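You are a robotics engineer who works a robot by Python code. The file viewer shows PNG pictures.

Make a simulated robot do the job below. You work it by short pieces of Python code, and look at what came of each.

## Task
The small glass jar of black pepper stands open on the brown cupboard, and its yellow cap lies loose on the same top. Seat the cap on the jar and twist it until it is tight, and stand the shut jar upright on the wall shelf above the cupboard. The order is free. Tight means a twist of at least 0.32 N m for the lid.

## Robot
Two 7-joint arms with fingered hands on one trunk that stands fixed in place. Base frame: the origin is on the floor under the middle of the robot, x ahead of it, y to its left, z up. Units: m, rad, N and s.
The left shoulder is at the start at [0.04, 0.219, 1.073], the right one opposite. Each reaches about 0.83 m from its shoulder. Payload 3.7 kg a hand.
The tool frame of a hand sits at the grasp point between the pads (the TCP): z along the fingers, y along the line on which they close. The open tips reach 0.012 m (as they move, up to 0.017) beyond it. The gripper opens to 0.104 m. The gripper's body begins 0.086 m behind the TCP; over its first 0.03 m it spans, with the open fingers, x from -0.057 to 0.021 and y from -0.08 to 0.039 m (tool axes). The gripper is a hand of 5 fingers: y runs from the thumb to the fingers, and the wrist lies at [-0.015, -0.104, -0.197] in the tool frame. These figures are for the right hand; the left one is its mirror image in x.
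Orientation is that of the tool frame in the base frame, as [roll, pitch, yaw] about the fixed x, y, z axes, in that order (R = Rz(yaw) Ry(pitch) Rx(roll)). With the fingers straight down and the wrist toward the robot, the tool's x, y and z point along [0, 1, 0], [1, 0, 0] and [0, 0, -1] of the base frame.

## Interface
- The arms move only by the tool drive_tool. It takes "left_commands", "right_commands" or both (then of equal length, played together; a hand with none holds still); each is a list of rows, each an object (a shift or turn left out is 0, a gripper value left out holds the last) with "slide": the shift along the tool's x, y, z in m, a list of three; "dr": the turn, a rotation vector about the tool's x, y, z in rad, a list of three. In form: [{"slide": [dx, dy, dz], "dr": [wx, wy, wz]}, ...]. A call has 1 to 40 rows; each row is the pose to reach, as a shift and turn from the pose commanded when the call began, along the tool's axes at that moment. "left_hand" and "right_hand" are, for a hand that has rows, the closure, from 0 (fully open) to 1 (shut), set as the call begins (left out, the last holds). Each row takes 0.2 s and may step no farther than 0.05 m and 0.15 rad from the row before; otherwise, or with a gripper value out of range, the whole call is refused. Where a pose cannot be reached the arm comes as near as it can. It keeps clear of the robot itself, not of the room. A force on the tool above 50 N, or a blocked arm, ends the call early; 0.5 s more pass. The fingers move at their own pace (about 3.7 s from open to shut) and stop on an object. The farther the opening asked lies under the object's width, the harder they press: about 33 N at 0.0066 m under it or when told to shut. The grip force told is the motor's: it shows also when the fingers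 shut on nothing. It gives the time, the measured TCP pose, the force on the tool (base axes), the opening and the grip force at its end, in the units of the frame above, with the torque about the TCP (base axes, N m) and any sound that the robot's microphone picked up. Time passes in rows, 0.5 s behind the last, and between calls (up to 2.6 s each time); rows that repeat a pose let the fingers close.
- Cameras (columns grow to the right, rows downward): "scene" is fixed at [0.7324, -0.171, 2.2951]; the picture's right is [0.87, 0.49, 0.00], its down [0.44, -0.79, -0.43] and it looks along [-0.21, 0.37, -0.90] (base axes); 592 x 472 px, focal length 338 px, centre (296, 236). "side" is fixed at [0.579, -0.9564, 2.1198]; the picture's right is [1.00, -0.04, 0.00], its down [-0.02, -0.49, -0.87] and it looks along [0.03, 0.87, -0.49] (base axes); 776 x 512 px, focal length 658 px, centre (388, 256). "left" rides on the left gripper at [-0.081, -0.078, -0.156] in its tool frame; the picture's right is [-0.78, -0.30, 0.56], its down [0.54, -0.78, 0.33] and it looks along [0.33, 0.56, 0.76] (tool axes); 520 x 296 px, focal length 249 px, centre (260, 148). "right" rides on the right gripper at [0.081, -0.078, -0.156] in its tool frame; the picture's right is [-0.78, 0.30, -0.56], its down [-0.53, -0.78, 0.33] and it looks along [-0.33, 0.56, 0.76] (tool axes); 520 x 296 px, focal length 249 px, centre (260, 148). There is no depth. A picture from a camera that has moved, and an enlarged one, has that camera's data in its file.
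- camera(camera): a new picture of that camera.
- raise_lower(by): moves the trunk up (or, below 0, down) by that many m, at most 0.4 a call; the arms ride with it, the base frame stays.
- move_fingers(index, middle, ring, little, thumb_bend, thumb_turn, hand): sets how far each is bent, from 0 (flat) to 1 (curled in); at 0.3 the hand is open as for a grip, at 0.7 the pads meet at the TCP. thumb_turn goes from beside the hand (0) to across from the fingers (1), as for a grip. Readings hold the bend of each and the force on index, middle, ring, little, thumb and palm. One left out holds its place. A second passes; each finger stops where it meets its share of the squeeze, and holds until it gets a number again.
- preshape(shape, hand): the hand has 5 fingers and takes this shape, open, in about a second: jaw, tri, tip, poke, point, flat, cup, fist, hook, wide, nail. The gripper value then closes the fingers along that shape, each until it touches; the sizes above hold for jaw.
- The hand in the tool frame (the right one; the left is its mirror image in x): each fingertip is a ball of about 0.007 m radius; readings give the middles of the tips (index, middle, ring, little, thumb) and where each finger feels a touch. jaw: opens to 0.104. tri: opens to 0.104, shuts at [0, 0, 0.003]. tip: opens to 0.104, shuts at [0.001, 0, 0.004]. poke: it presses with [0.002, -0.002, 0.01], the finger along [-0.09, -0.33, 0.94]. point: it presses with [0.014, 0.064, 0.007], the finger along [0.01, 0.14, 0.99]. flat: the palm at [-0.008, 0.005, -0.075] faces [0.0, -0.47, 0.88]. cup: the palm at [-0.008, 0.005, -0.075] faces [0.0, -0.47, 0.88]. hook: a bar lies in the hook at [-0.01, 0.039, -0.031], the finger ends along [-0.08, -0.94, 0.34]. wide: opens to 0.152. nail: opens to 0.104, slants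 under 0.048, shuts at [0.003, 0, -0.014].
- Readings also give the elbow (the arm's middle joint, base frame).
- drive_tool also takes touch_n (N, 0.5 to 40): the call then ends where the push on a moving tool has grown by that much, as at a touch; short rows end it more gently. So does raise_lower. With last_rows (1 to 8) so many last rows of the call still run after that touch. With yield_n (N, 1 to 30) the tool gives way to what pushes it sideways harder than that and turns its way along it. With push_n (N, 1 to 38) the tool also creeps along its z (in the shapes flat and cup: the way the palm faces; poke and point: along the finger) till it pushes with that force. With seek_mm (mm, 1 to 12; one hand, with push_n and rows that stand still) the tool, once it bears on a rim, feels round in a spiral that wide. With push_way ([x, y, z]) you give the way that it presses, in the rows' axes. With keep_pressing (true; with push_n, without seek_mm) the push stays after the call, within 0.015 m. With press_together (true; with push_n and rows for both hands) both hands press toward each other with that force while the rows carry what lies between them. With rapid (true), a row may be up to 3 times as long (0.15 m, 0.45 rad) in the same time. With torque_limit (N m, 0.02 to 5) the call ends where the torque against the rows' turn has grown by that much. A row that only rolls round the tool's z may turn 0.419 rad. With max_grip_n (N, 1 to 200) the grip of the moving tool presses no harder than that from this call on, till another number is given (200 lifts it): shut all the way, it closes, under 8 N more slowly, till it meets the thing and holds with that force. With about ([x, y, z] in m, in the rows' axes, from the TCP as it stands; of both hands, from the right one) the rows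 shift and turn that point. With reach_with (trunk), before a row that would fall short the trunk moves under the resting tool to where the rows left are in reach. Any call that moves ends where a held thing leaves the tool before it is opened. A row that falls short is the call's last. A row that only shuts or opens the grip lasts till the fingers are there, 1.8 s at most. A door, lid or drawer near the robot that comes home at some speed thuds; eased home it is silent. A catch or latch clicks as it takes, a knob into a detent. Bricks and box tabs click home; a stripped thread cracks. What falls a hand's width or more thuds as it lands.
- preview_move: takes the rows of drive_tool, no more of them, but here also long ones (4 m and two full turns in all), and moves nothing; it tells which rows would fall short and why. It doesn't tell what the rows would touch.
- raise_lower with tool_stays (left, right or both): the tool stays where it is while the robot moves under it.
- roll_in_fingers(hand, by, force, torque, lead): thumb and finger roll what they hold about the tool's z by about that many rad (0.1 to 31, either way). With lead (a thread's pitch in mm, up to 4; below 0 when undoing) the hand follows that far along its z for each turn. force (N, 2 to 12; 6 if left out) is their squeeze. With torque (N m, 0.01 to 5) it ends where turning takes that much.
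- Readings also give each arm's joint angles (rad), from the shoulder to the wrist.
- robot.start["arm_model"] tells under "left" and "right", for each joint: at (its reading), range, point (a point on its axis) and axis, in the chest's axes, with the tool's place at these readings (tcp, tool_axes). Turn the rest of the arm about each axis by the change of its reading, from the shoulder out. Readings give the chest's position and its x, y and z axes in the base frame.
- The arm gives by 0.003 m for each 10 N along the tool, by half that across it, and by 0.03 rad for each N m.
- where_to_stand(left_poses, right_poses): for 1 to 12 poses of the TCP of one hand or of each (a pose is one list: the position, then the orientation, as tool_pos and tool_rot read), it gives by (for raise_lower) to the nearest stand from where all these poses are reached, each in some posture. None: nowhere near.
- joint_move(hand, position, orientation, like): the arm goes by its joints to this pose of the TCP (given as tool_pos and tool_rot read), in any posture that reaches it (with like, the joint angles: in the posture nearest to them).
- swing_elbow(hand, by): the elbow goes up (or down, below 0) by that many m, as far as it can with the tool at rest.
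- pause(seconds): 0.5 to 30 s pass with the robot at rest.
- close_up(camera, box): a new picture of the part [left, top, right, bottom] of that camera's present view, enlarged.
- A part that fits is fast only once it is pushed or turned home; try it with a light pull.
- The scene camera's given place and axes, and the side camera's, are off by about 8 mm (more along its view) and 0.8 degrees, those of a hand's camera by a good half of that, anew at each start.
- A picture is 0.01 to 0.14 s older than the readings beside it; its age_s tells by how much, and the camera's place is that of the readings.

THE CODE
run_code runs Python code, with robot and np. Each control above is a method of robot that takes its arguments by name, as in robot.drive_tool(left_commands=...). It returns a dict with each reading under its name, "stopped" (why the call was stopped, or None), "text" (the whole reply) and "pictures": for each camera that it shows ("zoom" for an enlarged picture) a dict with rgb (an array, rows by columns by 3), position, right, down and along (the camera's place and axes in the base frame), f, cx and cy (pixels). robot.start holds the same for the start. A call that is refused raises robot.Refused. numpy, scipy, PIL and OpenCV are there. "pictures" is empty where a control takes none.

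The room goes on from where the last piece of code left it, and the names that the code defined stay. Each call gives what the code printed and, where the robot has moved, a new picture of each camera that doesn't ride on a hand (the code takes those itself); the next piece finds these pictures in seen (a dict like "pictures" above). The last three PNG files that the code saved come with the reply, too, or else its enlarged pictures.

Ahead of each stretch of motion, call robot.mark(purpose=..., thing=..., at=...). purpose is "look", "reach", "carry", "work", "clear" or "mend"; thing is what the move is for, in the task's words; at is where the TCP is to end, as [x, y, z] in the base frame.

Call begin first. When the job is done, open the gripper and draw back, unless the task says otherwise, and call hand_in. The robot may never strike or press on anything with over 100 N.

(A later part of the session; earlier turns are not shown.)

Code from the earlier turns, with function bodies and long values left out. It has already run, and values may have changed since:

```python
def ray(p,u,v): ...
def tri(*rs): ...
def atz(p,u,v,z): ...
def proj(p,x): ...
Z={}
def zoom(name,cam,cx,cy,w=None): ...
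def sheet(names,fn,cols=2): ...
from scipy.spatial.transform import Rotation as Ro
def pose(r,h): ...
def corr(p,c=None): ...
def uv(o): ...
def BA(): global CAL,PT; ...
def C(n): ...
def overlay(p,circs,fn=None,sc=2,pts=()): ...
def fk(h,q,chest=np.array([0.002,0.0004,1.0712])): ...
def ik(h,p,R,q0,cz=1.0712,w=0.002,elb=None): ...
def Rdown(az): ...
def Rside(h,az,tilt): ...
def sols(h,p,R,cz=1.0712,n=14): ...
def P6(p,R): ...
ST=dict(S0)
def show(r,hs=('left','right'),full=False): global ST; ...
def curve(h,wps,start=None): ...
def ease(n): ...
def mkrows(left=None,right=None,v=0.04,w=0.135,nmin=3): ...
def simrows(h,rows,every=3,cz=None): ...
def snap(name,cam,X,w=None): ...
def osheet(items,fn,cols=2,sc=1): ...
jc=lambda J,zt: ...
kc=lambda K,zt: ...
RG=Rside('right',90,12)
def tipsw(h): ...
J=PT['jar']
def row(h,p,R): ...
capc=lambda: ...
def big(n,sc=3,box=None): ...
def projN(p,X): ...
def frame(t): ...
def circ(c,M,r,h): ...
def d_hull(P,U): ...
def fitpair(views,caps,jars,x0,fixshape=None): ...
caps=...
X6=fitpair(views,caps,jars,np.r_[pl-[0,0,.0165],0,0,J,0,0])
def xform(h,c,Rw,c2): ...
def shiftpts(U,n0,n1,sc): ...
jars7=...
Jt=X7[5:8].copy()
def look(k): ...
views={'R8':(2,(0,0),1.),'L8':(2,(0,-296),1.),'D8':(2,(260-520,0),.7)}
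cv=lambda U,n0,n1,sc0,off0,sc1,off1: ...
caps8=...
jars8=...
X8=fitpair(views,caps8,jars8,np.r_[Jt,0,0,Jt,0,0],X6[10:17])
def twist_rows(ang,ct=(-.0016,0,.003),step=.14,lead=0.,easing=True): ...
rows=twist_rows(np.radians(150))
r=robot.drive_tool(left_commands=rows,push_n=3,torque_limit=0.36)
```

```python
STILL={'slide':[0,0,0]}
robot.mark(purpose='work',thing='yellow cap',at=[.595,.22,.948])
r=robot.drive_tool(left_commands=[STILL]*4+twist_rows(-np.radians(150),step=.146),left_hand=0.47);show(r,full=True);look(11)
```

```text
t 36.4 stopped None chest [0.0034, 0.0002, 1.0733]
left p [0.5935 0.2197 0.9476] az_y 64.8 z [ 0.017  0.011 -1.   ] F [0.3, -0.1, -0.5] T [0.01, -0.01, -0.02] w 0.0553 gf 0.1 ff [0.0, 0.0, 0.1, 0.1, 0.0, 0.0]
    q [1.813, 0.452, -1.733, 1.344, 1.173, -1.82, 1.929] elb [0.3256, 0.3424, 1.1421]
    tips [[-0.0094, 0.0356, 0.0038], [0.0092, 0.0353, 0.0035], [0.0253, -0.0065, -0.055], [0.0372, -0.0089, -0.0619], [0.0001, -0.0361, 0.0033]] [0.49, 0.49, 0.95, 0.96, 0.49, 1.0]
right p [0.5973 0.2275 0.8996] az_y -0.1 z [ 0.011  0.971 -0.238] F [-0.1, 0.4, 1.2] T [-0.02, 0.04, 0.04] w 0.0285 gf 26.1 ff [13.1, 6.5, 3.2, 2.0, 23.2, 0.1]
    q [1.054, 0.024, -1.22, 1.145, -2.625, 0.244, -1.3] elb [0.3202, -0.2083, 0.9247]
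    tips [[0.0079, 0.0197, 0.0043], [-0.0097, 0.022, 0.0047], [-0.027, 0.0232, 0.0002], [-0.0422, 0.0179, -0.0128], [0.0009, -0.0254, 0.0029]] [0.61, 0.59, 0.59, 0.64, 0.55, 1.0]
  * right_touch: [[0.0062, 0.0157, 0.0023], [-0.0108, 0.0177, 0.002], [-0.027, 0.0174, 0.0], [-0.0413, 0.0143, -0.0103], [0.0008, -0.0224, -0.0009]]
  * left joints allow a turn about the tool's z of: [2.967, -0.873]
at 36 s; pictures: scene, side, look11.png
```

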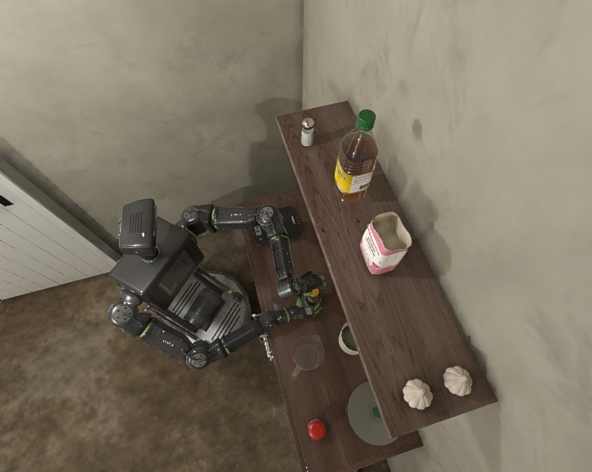

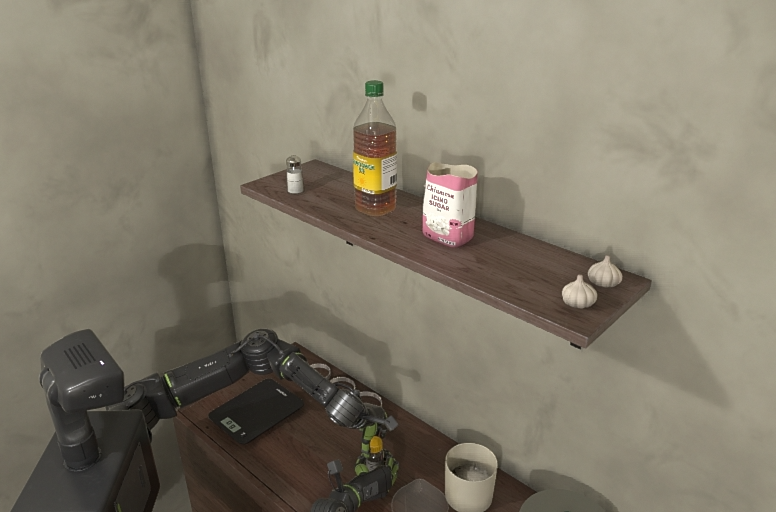

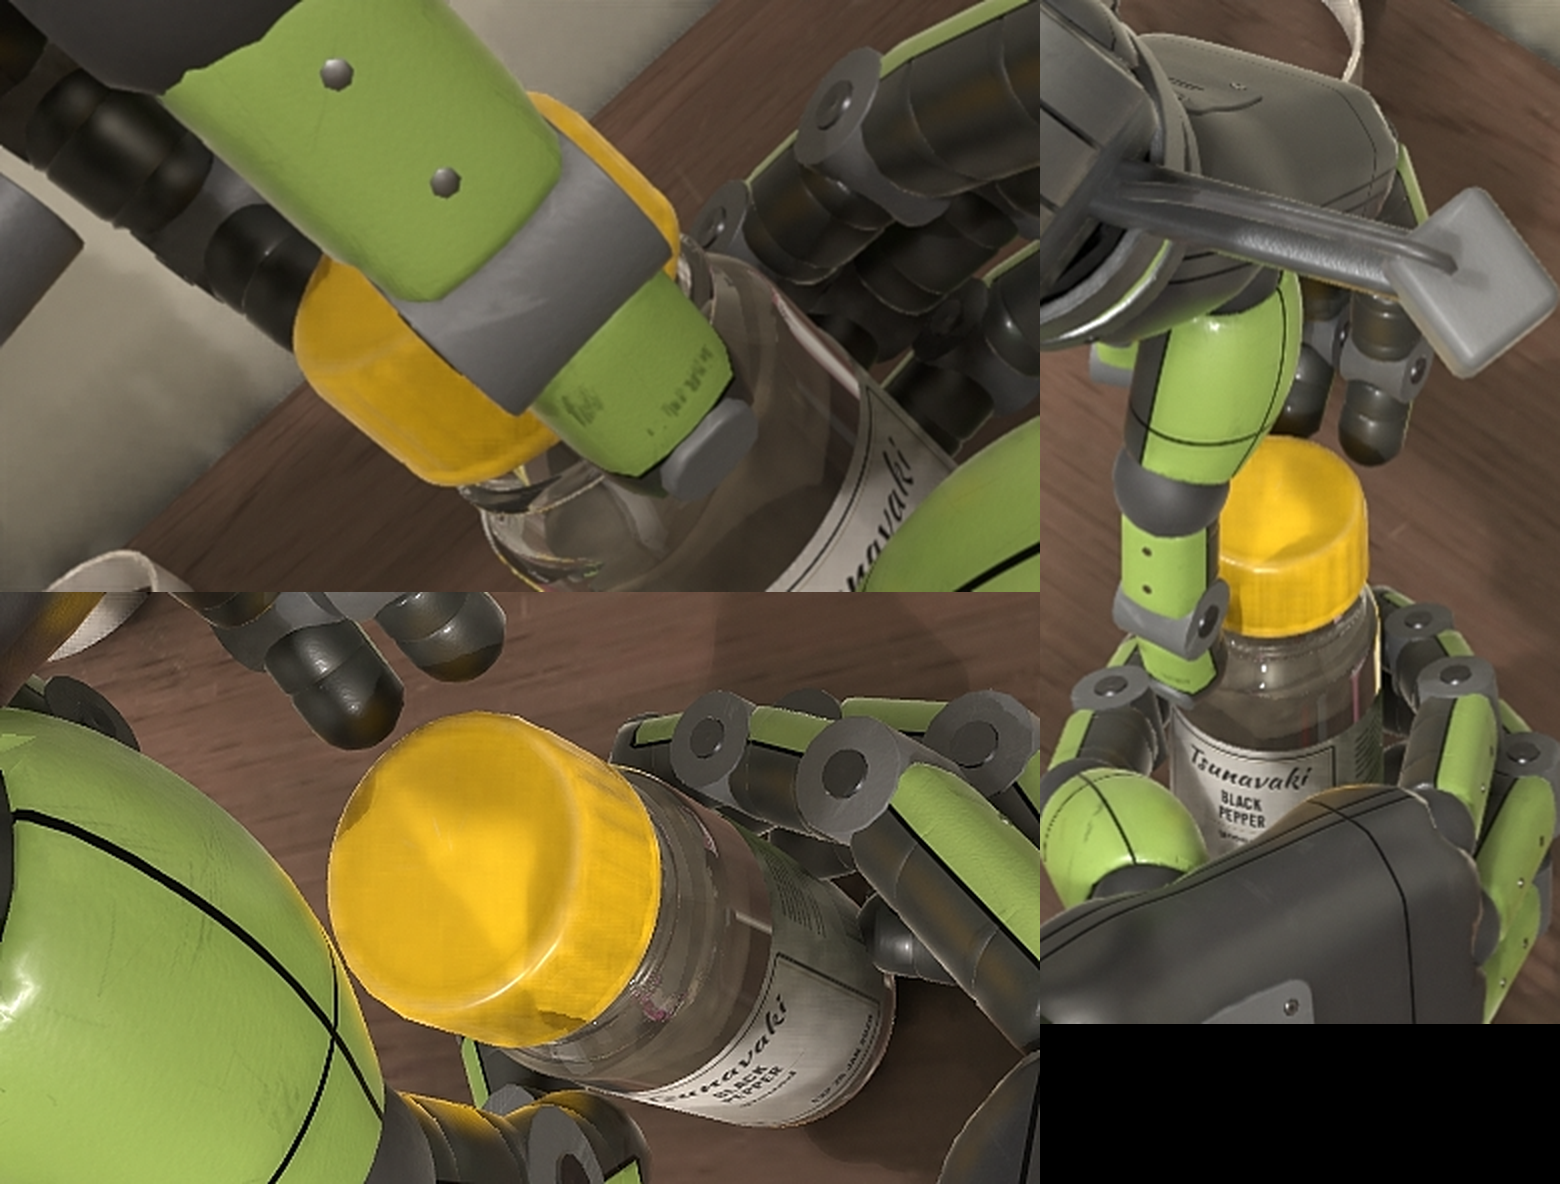

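```python
robot.mark(purpose='work',thing='yellow cap',at=[.595,.22,.947])
r=robot.drive_tool(left_commands=[STILL]*2,left_hand=1);show(r,('left',),full=True)
if r['left_finger_force']>20:
    r=robot.drive_tool(left_commands=twist_rows(np.radians(150),step=.066,easing=False),push_n=3,torque_limit=0.25);show(r,full=True)
look(12)
```

```text
t 38.3 stopped None chest [0.0032, 0.001, 1.074]
left p [0.5936 0.2198 0.9473] az_y 64.8 z [ 0.017  0.011 -1.   ] F [0.2, 0.9, 0.5] T [-0.04, -0.02, 0.03] w 0.0295 gf 18.7 ff [9.8, 8.7, 0.0, 0.1, 17.8, 0.1]
    q [1.813, 0.454, -1.735, 1.344, 1.173, -1.82, 1.929] elb [0.3256, 0.3424, 1.1421]
    tips [[-0.0088, 0.0212, 0.0046], [0.0089, 0.0213, 0.0035], [0.0257, -0.0069, -0.0619], [0.0358, -0.0076, -0.0676], [-0.0006, -0.0247, 0.0036]] [0.58, 0.6, 0.99, 1.0, 0.57, 1.0]
  * left_mean force: [0.26, -0.04, 0.14]
  * left_touch: [[-0.0065, 0.0176, 0.0038], [0.0071, 0.017, 0.0047], -, -, [-0.001, -0.0207, 0.0029]]
  * right_mean force: [0.07, -0.24, 1.23]
  * right_touch: [[0.0059, 0.0155, 0.0019], [-0.0101, 0.0165, 0.0015], [-0.027, 0.0186, -0.0002], [-0.0416, 0.014, -0.0103], [-0.0002, -0.0217, -0.001]]
  * left joints allow a turn about the tool's z of: [2.967, -0.873]
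at 38 s; pictures: scene, side, look12.png
```

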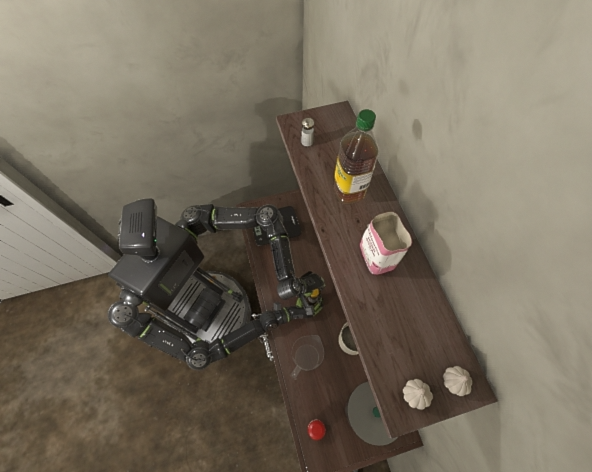

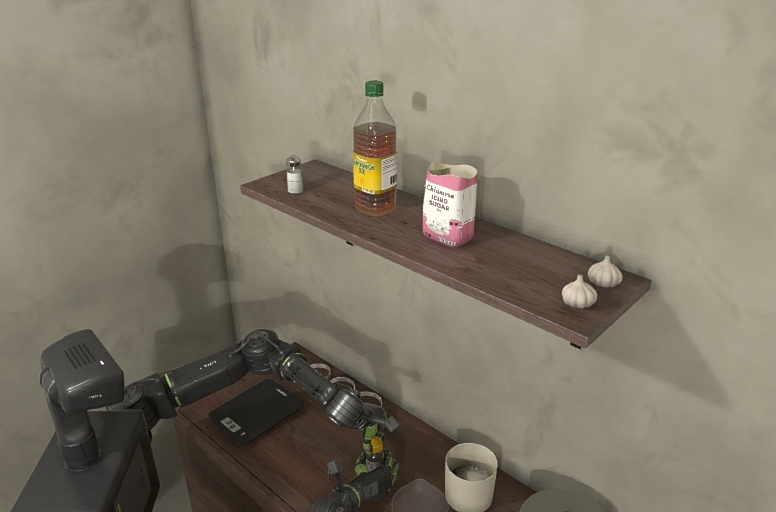

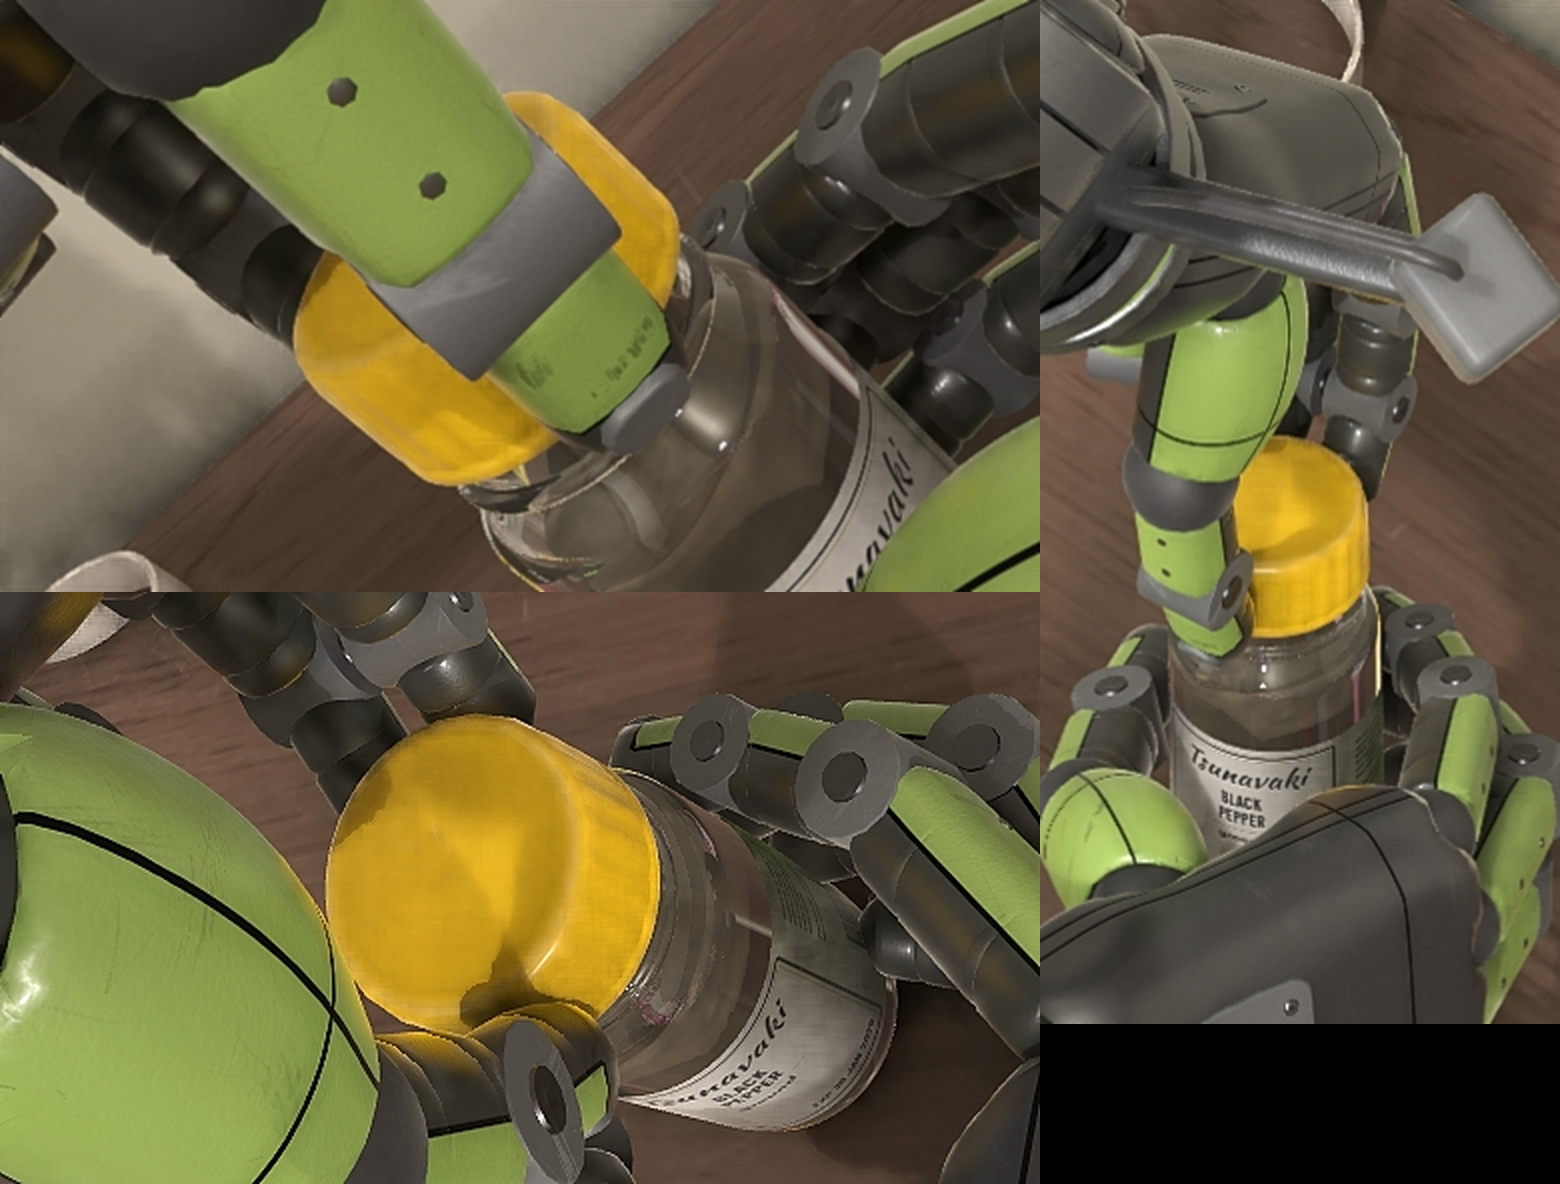

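```python
robot.mark(purpose='work',thing='yellow cap',at=[.597,.22,.946])
r=robot.drive_tool(left_commands=twist_rows(np.radians(150),step=.066,easing=False),push_n=3,torque_limit=0.25);show(r,full=True)
look(13)
```

```text
t 46.2 stopped stopped in row 32 (left hand): the torque grew by the amount asked; the commanded pose is now the measured one chest [0.0036, 0.0015, 1.0739]
left p [0.5975 0.2205 0.9464] az_y -51.6 z [ 0.003 -0.029 -1.   ] F [1.0, -1.3, 1.2] T [-0.04, 0.06, 0.25] w 0.0271 gf 26.0 ff [15.3, 13.9, 0.0, 0.1, 23.3, 0.1]
    q [1.6, 0.789, -1.386, 1.271, 1.817, -1.166, -0.447] elb [0.2786, 0.4282, 1.0886]
    tips [[-0.0072, 0.0217, 0.0037], [0.0097, 0.0197, 0.0031], [0.0251, -0.0035, -0.0661], [0.0371, -0.0051, -0.0708], [-0.0008, -0.0237, 0.0034]] [0.58, 0.61, 1.0, 1.0, 0.57, 1.0]
right p [0.5983 0.2277 0.8996] az_y -0.9 z [ 0.025  0.97  -0.242] F [-1.9, -0.2, 1.7] T [-0.07, 0.09, -0.21] w 0.0277 gf 25.9 ff [13.6, 4.6, 2.4, 2.1, 25.8, 0.0]
    q [1.04, 0.017, -1.194, 1.152, -2.655, 0.269, -1.299] elb [0.3162, -0.2085, 0.9172]
    tips [[0.0064, 0.0192, 0.003], [-0.0118, 0.0196, 0.003], [-0.027, 0.0216, -0.0003], [-0.0428, 0.0159, -0.0132], [0.0, -0.0273, 0.0031]] [0.62, 0.6, 0.59, 0.65, 0.55, 1.0]
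  * left_touch: [[-0.0074, 0.0183, 0.0042], [0.0068, 0.0165, 0.0048], -, -, [-0.0031, -0.019, 0.0035]]
  * right_touch: [[0.0063, 0.0148, 0.0022], [-0.0113, 0.0162, 0.002], [-0.0259, 0.0162, -0.0001], [-0.0415, 0.0129, -0.0099], [0.0003, -0.0228, 0.0002]]
  * left joints allow a turn about the tool's z of: [0.873, -2.967]
  * stopped in row 32 (left hand): the torque grew by the amount asked; the commanded pose is now the measured one
at 46 s; pictures: scene, side, look13.png
```

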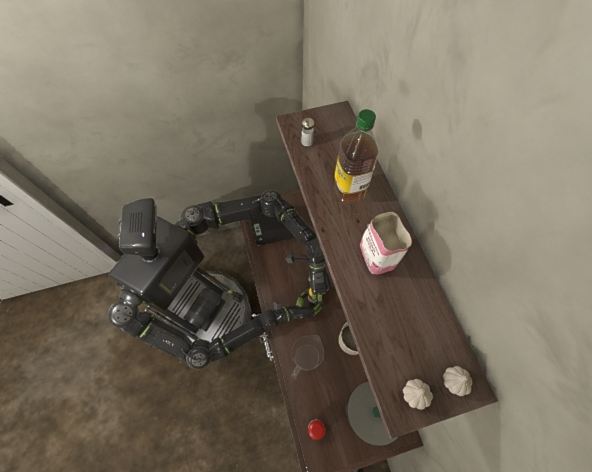

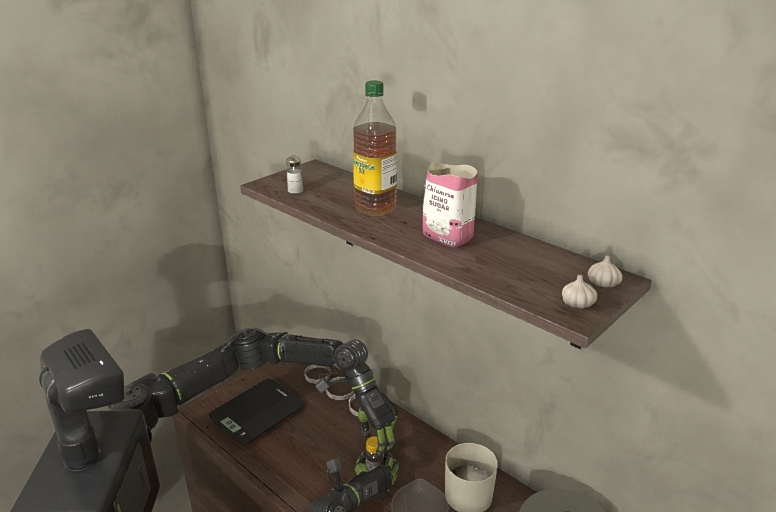

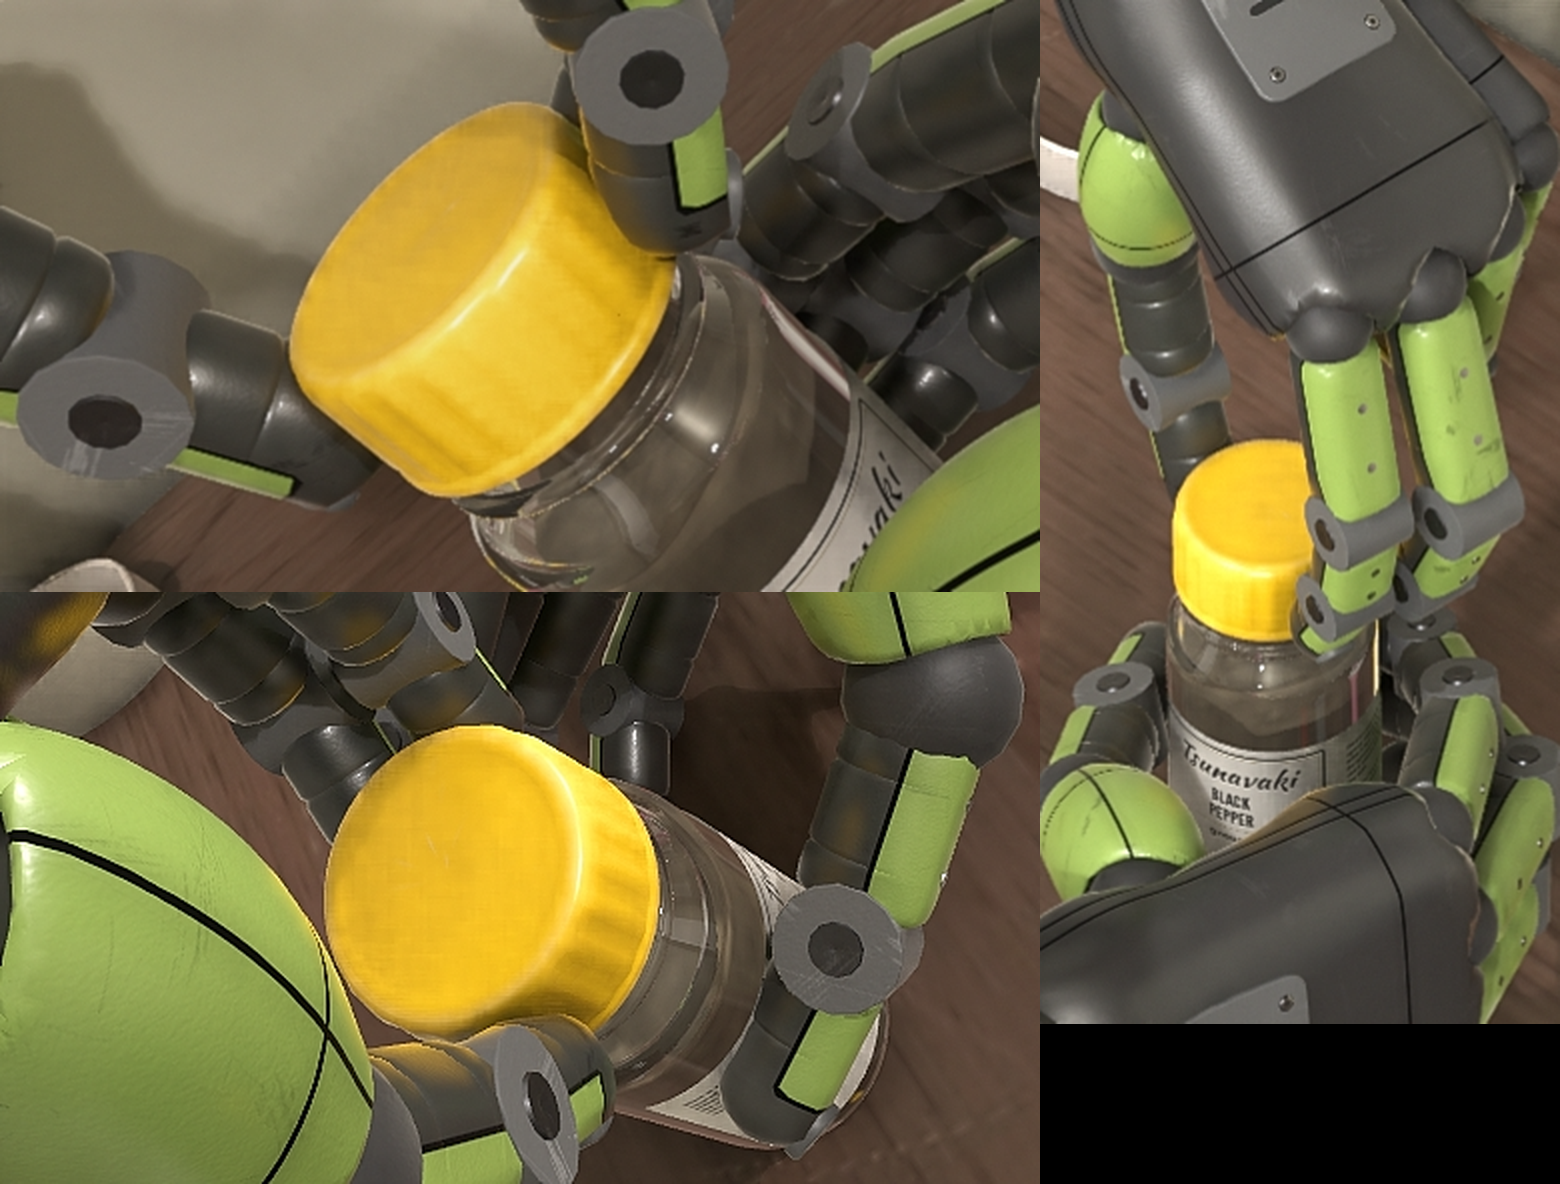

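```python
robot.mark(purpose='work',thing='yellow cap',at=[.597,.22,.946])
r=robot.drive_tool(left_commands=twist_rows(.6,step=.028,easing=False,lead=.003),torque_limit=0.2);show(r,full=True)
look(14)
```

```text
t 51.7 stopped stopped in row 17 (left hand): the torque grew by the amount asked; the commanded pose is now the measured one chest [0.0031, 0.0009, 1.0723]
left p [0.5981 0.2176 0.946 ] az_y -76.6 z [-0.006 -0.031 -1.   ] F [1.8, -2.7, 0.1] T [0.02, 0.0, 0.35] w 0.027 gf 26.0 ff [15.1, 12.7, 0.0, 0.1, 22.5, 0.0]
    q [1.571, 0.628, -1.286, 0.944, 1.976, -1.447, -1.005] elb [0.308, 0.3886, 1.0795]
    tips [[-0.0098, 0.0233, 0.0043], [0.0097, 0.0197, 0.0031], [0.0251, -0.0035, -0.0661], [0.0371, -0.0051, -0.0708], [0.0, -0.0228, 0.0032]] [0.58, 0.6, 1.0, 1.0, 0.57, 1.0]
right p [0.5973 0.2312 0.9009] az_y -1.8 z [ 0.044  0.967 -0.251] F [-0.8, 2.8, 2.8] T [-0.24, -0.14, -0.35] w 0.0258 gf 25.8 ff [9.9, 3.6, 2.7, 6.2, 24.1, 0.1]
    q [1.018, 0.0, -1.161, 1.161, -2.707, 0.3, -1.3] elb [0.3128, -0.1997, 0.9137]
    tips [[0.0072, 0.0154, 0.0028], [-0.0113, 0.018, 0.0034], [-0.027, 0.0216, -0.0003], [-0.0419, 0.0183, -0.0142], [0.0016, -0.0212, 0.0021]] [0.65, 0.62, 0.59, 0.63, 0.57, 1.0]
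  * left_touch: [[-0.0089, 0.0191, 0.0033], [0.007, 0.0151, 0.0039], -, -, [-0.0006, -0.0176, 0.0029]]
  * right_touch: [[0.0061, 0.0127, -0.002], [-0.0118, 0.0137, 0.0006], [-0.0267, 0.017, -0.002], [-0.0409, 0.0162, -0.0109], [0.0003, -0.0219, -0.0089]]
  * left joints allow a turn about the tool's z of: [0.349, -3.316]
  * stopped in row 17 (left hand): the torque grew by the amount asked; the commanded pose is now the measured one
at 52 s; pictures: scene, side, look14.png
```

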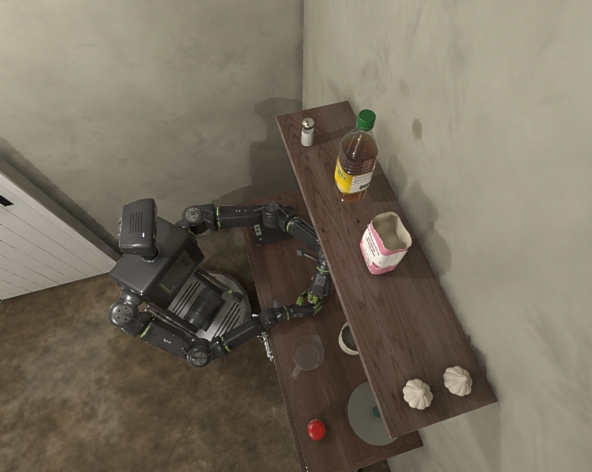

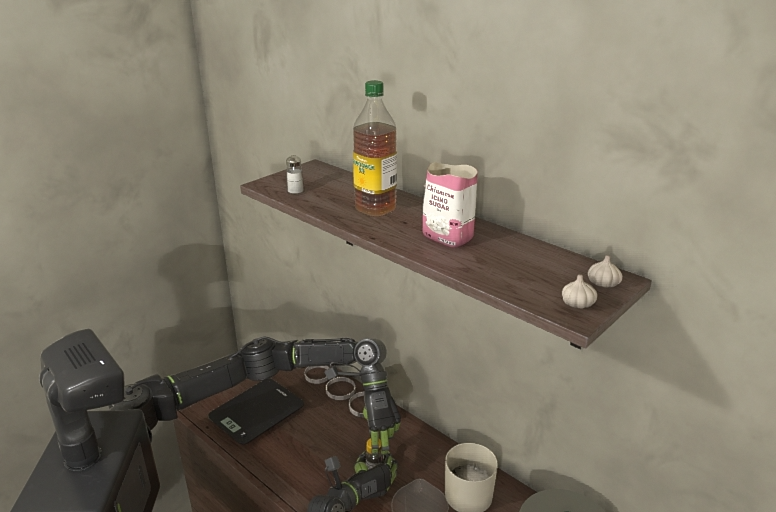

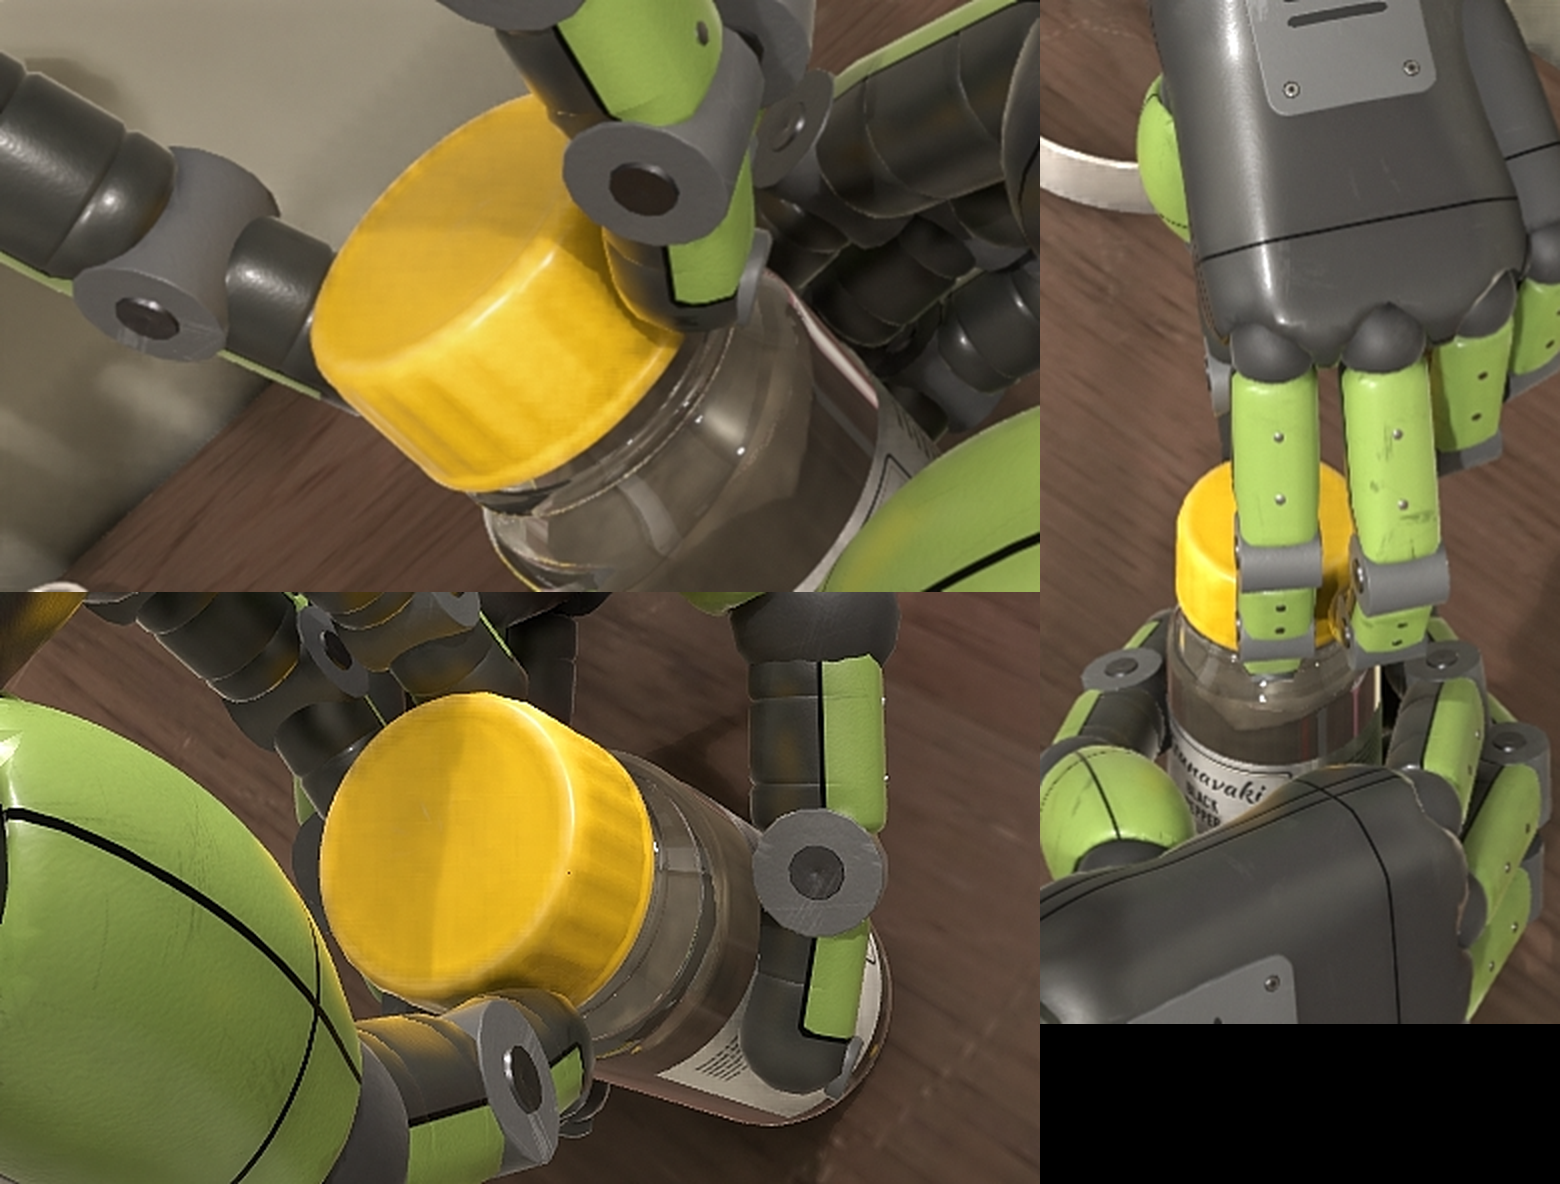

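```python
robot.mark(purpose='work',thing='yellow cap',at=[.598,.218,.946])
rows=[STILL]*2+twist_rows(.27,step=.03,easing=False,lead=.003)
print(robot.preview_move(left_commands=rows)['text'])
r=robot.drive_tool(left_commands=rows,right_commands=[STILL]*len(rows),max_grip_n=200,torque_limit=0.18);show(r,full=True)
look(15)
```

```text
every row is in reach
left fingertips at the last pose, as now bent (base frame): [[0.588, 0.195, 0.942], [0.608, 0.197, 0.942], [0.624, 0.222, 1.011], [0.637, 0.223, 1.016], [0.6, 0.24, 0.942]]
t 55.0 stopped None chest [0.0033, 0.0011, 1.0723]
left p [0.6009 0.2136 0.9468] az_y -92.2 z [-0.014 -0.034 -0.999] F [2.9, -6.7, 0.2] T [-0.08, 0.05, 0.3] w 0.0254 gf 32.8 ff [19.1, 19.1, 0.0, 0.0, 26.4, 0.0]
    q [1.597, 0.464, -1.262, 0.628, 2.002, -1.674, -1.356] elb [0.3323, 0.342, 1.0903]
    tips [[-0.0079, 0.0229, 0.0038], [0.0097, 0.0197, 0.0031], [0.0251, -0.0035, -0.0661], [0.0371, -0.0051, -0.0708], [0.0009, -0.0216, 0.0021]] [0.57, 0.6, 1.0, 1.0, 0.58, 1.0]
right p [0.5961 0.2343 0.9012] az_y -1.3 z [ 0.037  0.967 -0.251] F [-1.7, 7.3, 0.3] T [-0.22, -0.18, -0.3] w 0.0232 gf 33.3 ff [12.1, 1.6, 3.8, 7.4, 29.6, 0.0]
    q [1.021, -0.005, -1.164, 1.155, -2.705, 0.295, -1.302] elb [0.3131, -0.2014, 0.9154]
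    tips [[0.0043, 0.0122, 0.0008], [-0.0108, 0.014, 0.0024], [-0.0273, 0.0182, 0.0001], [-0.0416, 0.02, -0.0127], [0.001, -0.0181, 0.0015]] [0.69, 0.66, 0.62, 0.62, 0.59, 1.0]
  * left_touch: [[-0.0063, 0.0207, 0.0045], [0.0086, 0.0166, 0.0031], -, -, [-0.0005, -0.0182, 0.0015]]
  * right_touch: [[0.0048, 0.0191, -0.0139], [-0.0125, 0.0099, -0.0024], [-0.0275, 0.0154, -0.0042], [-0.0421, 0.0175, -0.0127], [0.0, -0.0203, -0.0117]]
  * left joints allow a turn about the tool's z of: [0.175, -3.665]
  * right joints allow a turn about the tool's z of: [1.571, -1.047]
at 55 s; pictures: scene, side, look15.png
```

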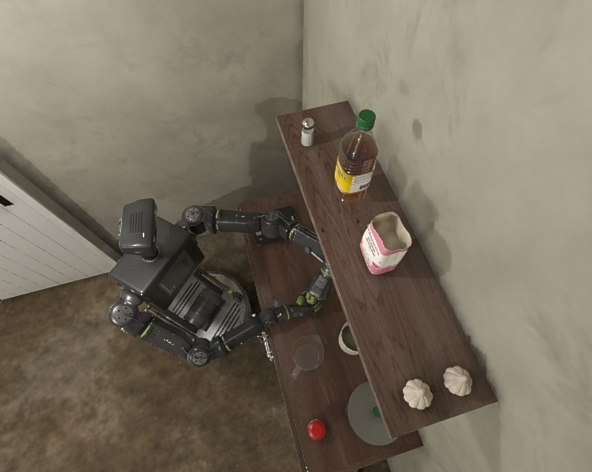

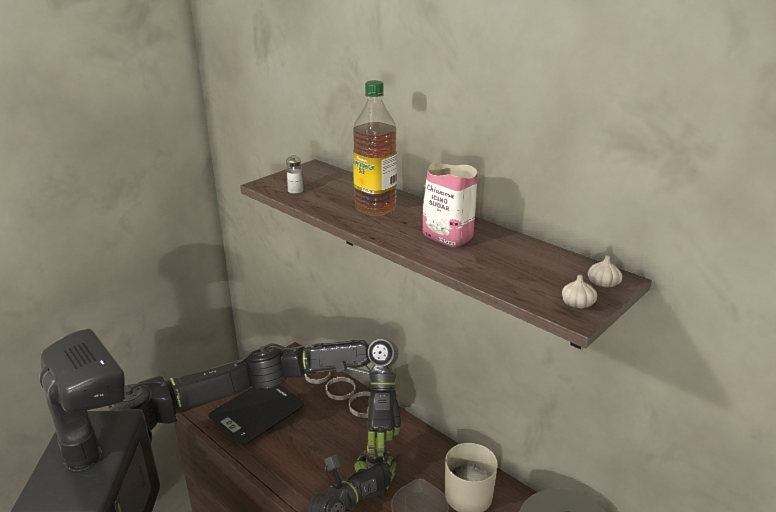

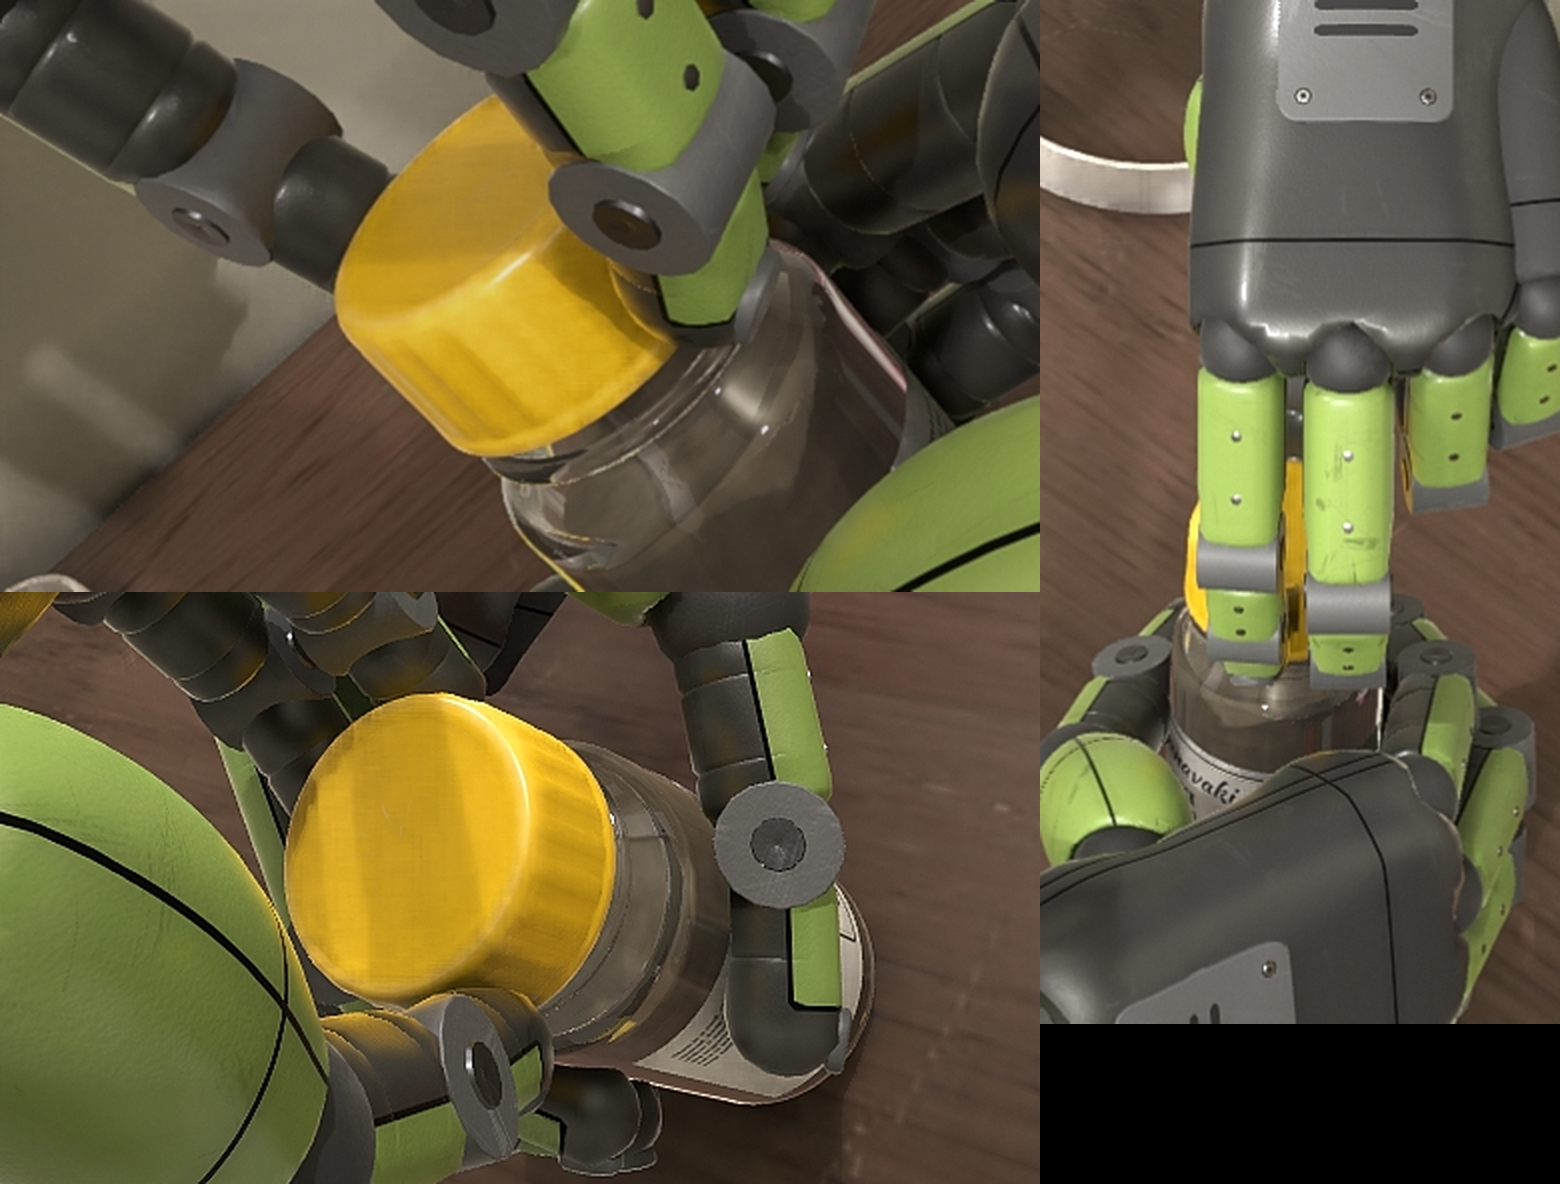

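```python
robot.mark(purpose='mend',thing='jar of black pepper',at=[.597,.218,.901])
rows=mkrows(right=[([.597,.218,.901],RG)],nmin=4)['right_commands']
r=robot.drive_tool(right_commands=[STILL]+rows,right_hand=0.42);show(r,full=True)
pl,Rl=pose(ST,'left')
snap('L16','left',Jt-[0,0,.03],190);snap('R16','right',Jt+[0,0,-.03],250);snap('D16','side',J)
big('R16');big('L16');big('D16',4,(260,170,520,470))
```

```text
t 58.5 stopped None chest [0.0034, 0.0007, 1.0723]
left p [0.5992 0.2163 0.946 ] az_y -92.6 z [-0.016 -0.025 -1.   ] F [0.2, 0.4, 0.9] T [0.04, -0.03, 0.01] w 0.0263 gf 22.5 ff [14.2, 8.6, 0.0, 0.0, 21.5, 0.0]
    q [1.599, 0.466, -1.265, 0.628, 1.997, -1.682, -1.361] elb [0.3322, 0.3465, 1.0892]
    tips [[-0.0078, 0.0213, 0.0037], [0.0092, 0.0184, 0.0034], [0.0251, -0.0035, -0.0661], [0.0371, -0.0051, -0.0708], [0.0001, -0.0253, 0.0035]] [0.59, 0.62, 1.0, 1.0, 0.57, 1.0]
right p [0.5987 0.2135 0.9002] az_y 0.2 z [-0.005  0.979 -0.203] F [-0.2, 0.1, -0.1] T [0.01, 0.0, -0.02] w 0.0596 gf 0.1 ff [0.1, 0.0, 0.0, 0.1, 0.0, 0.0]
    q [1.072, 0.07, -1.25, 1.171, -2.536, 0.222, -1.286] elb [0.3206, -0.2219, 0.9252]
    tips [[0.0058, 0.0371, 0.0046], [-0.0111, 0.0382, 0.004], [-0.0269, 0.0367, -0.0001], [-0.0425, 0.0392, -0.0121], [0.0004, -0.0388, 0.0029]] [0.47, 0.47, 0.47, 0.47, 0.48, 0.99]
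  * left_touch: [[-0.0072, 0.0169, 0.0035], [0.007, 0.0138, 0.003], -, -, [-0.0019, -0.0206, 0.0026]]
  * right joints allow a turn about the tool's z of: [1.571, -1.047]
at 59 s; pictures: scene, side, R16_big.png, L16_big.png, D16_big.png
```

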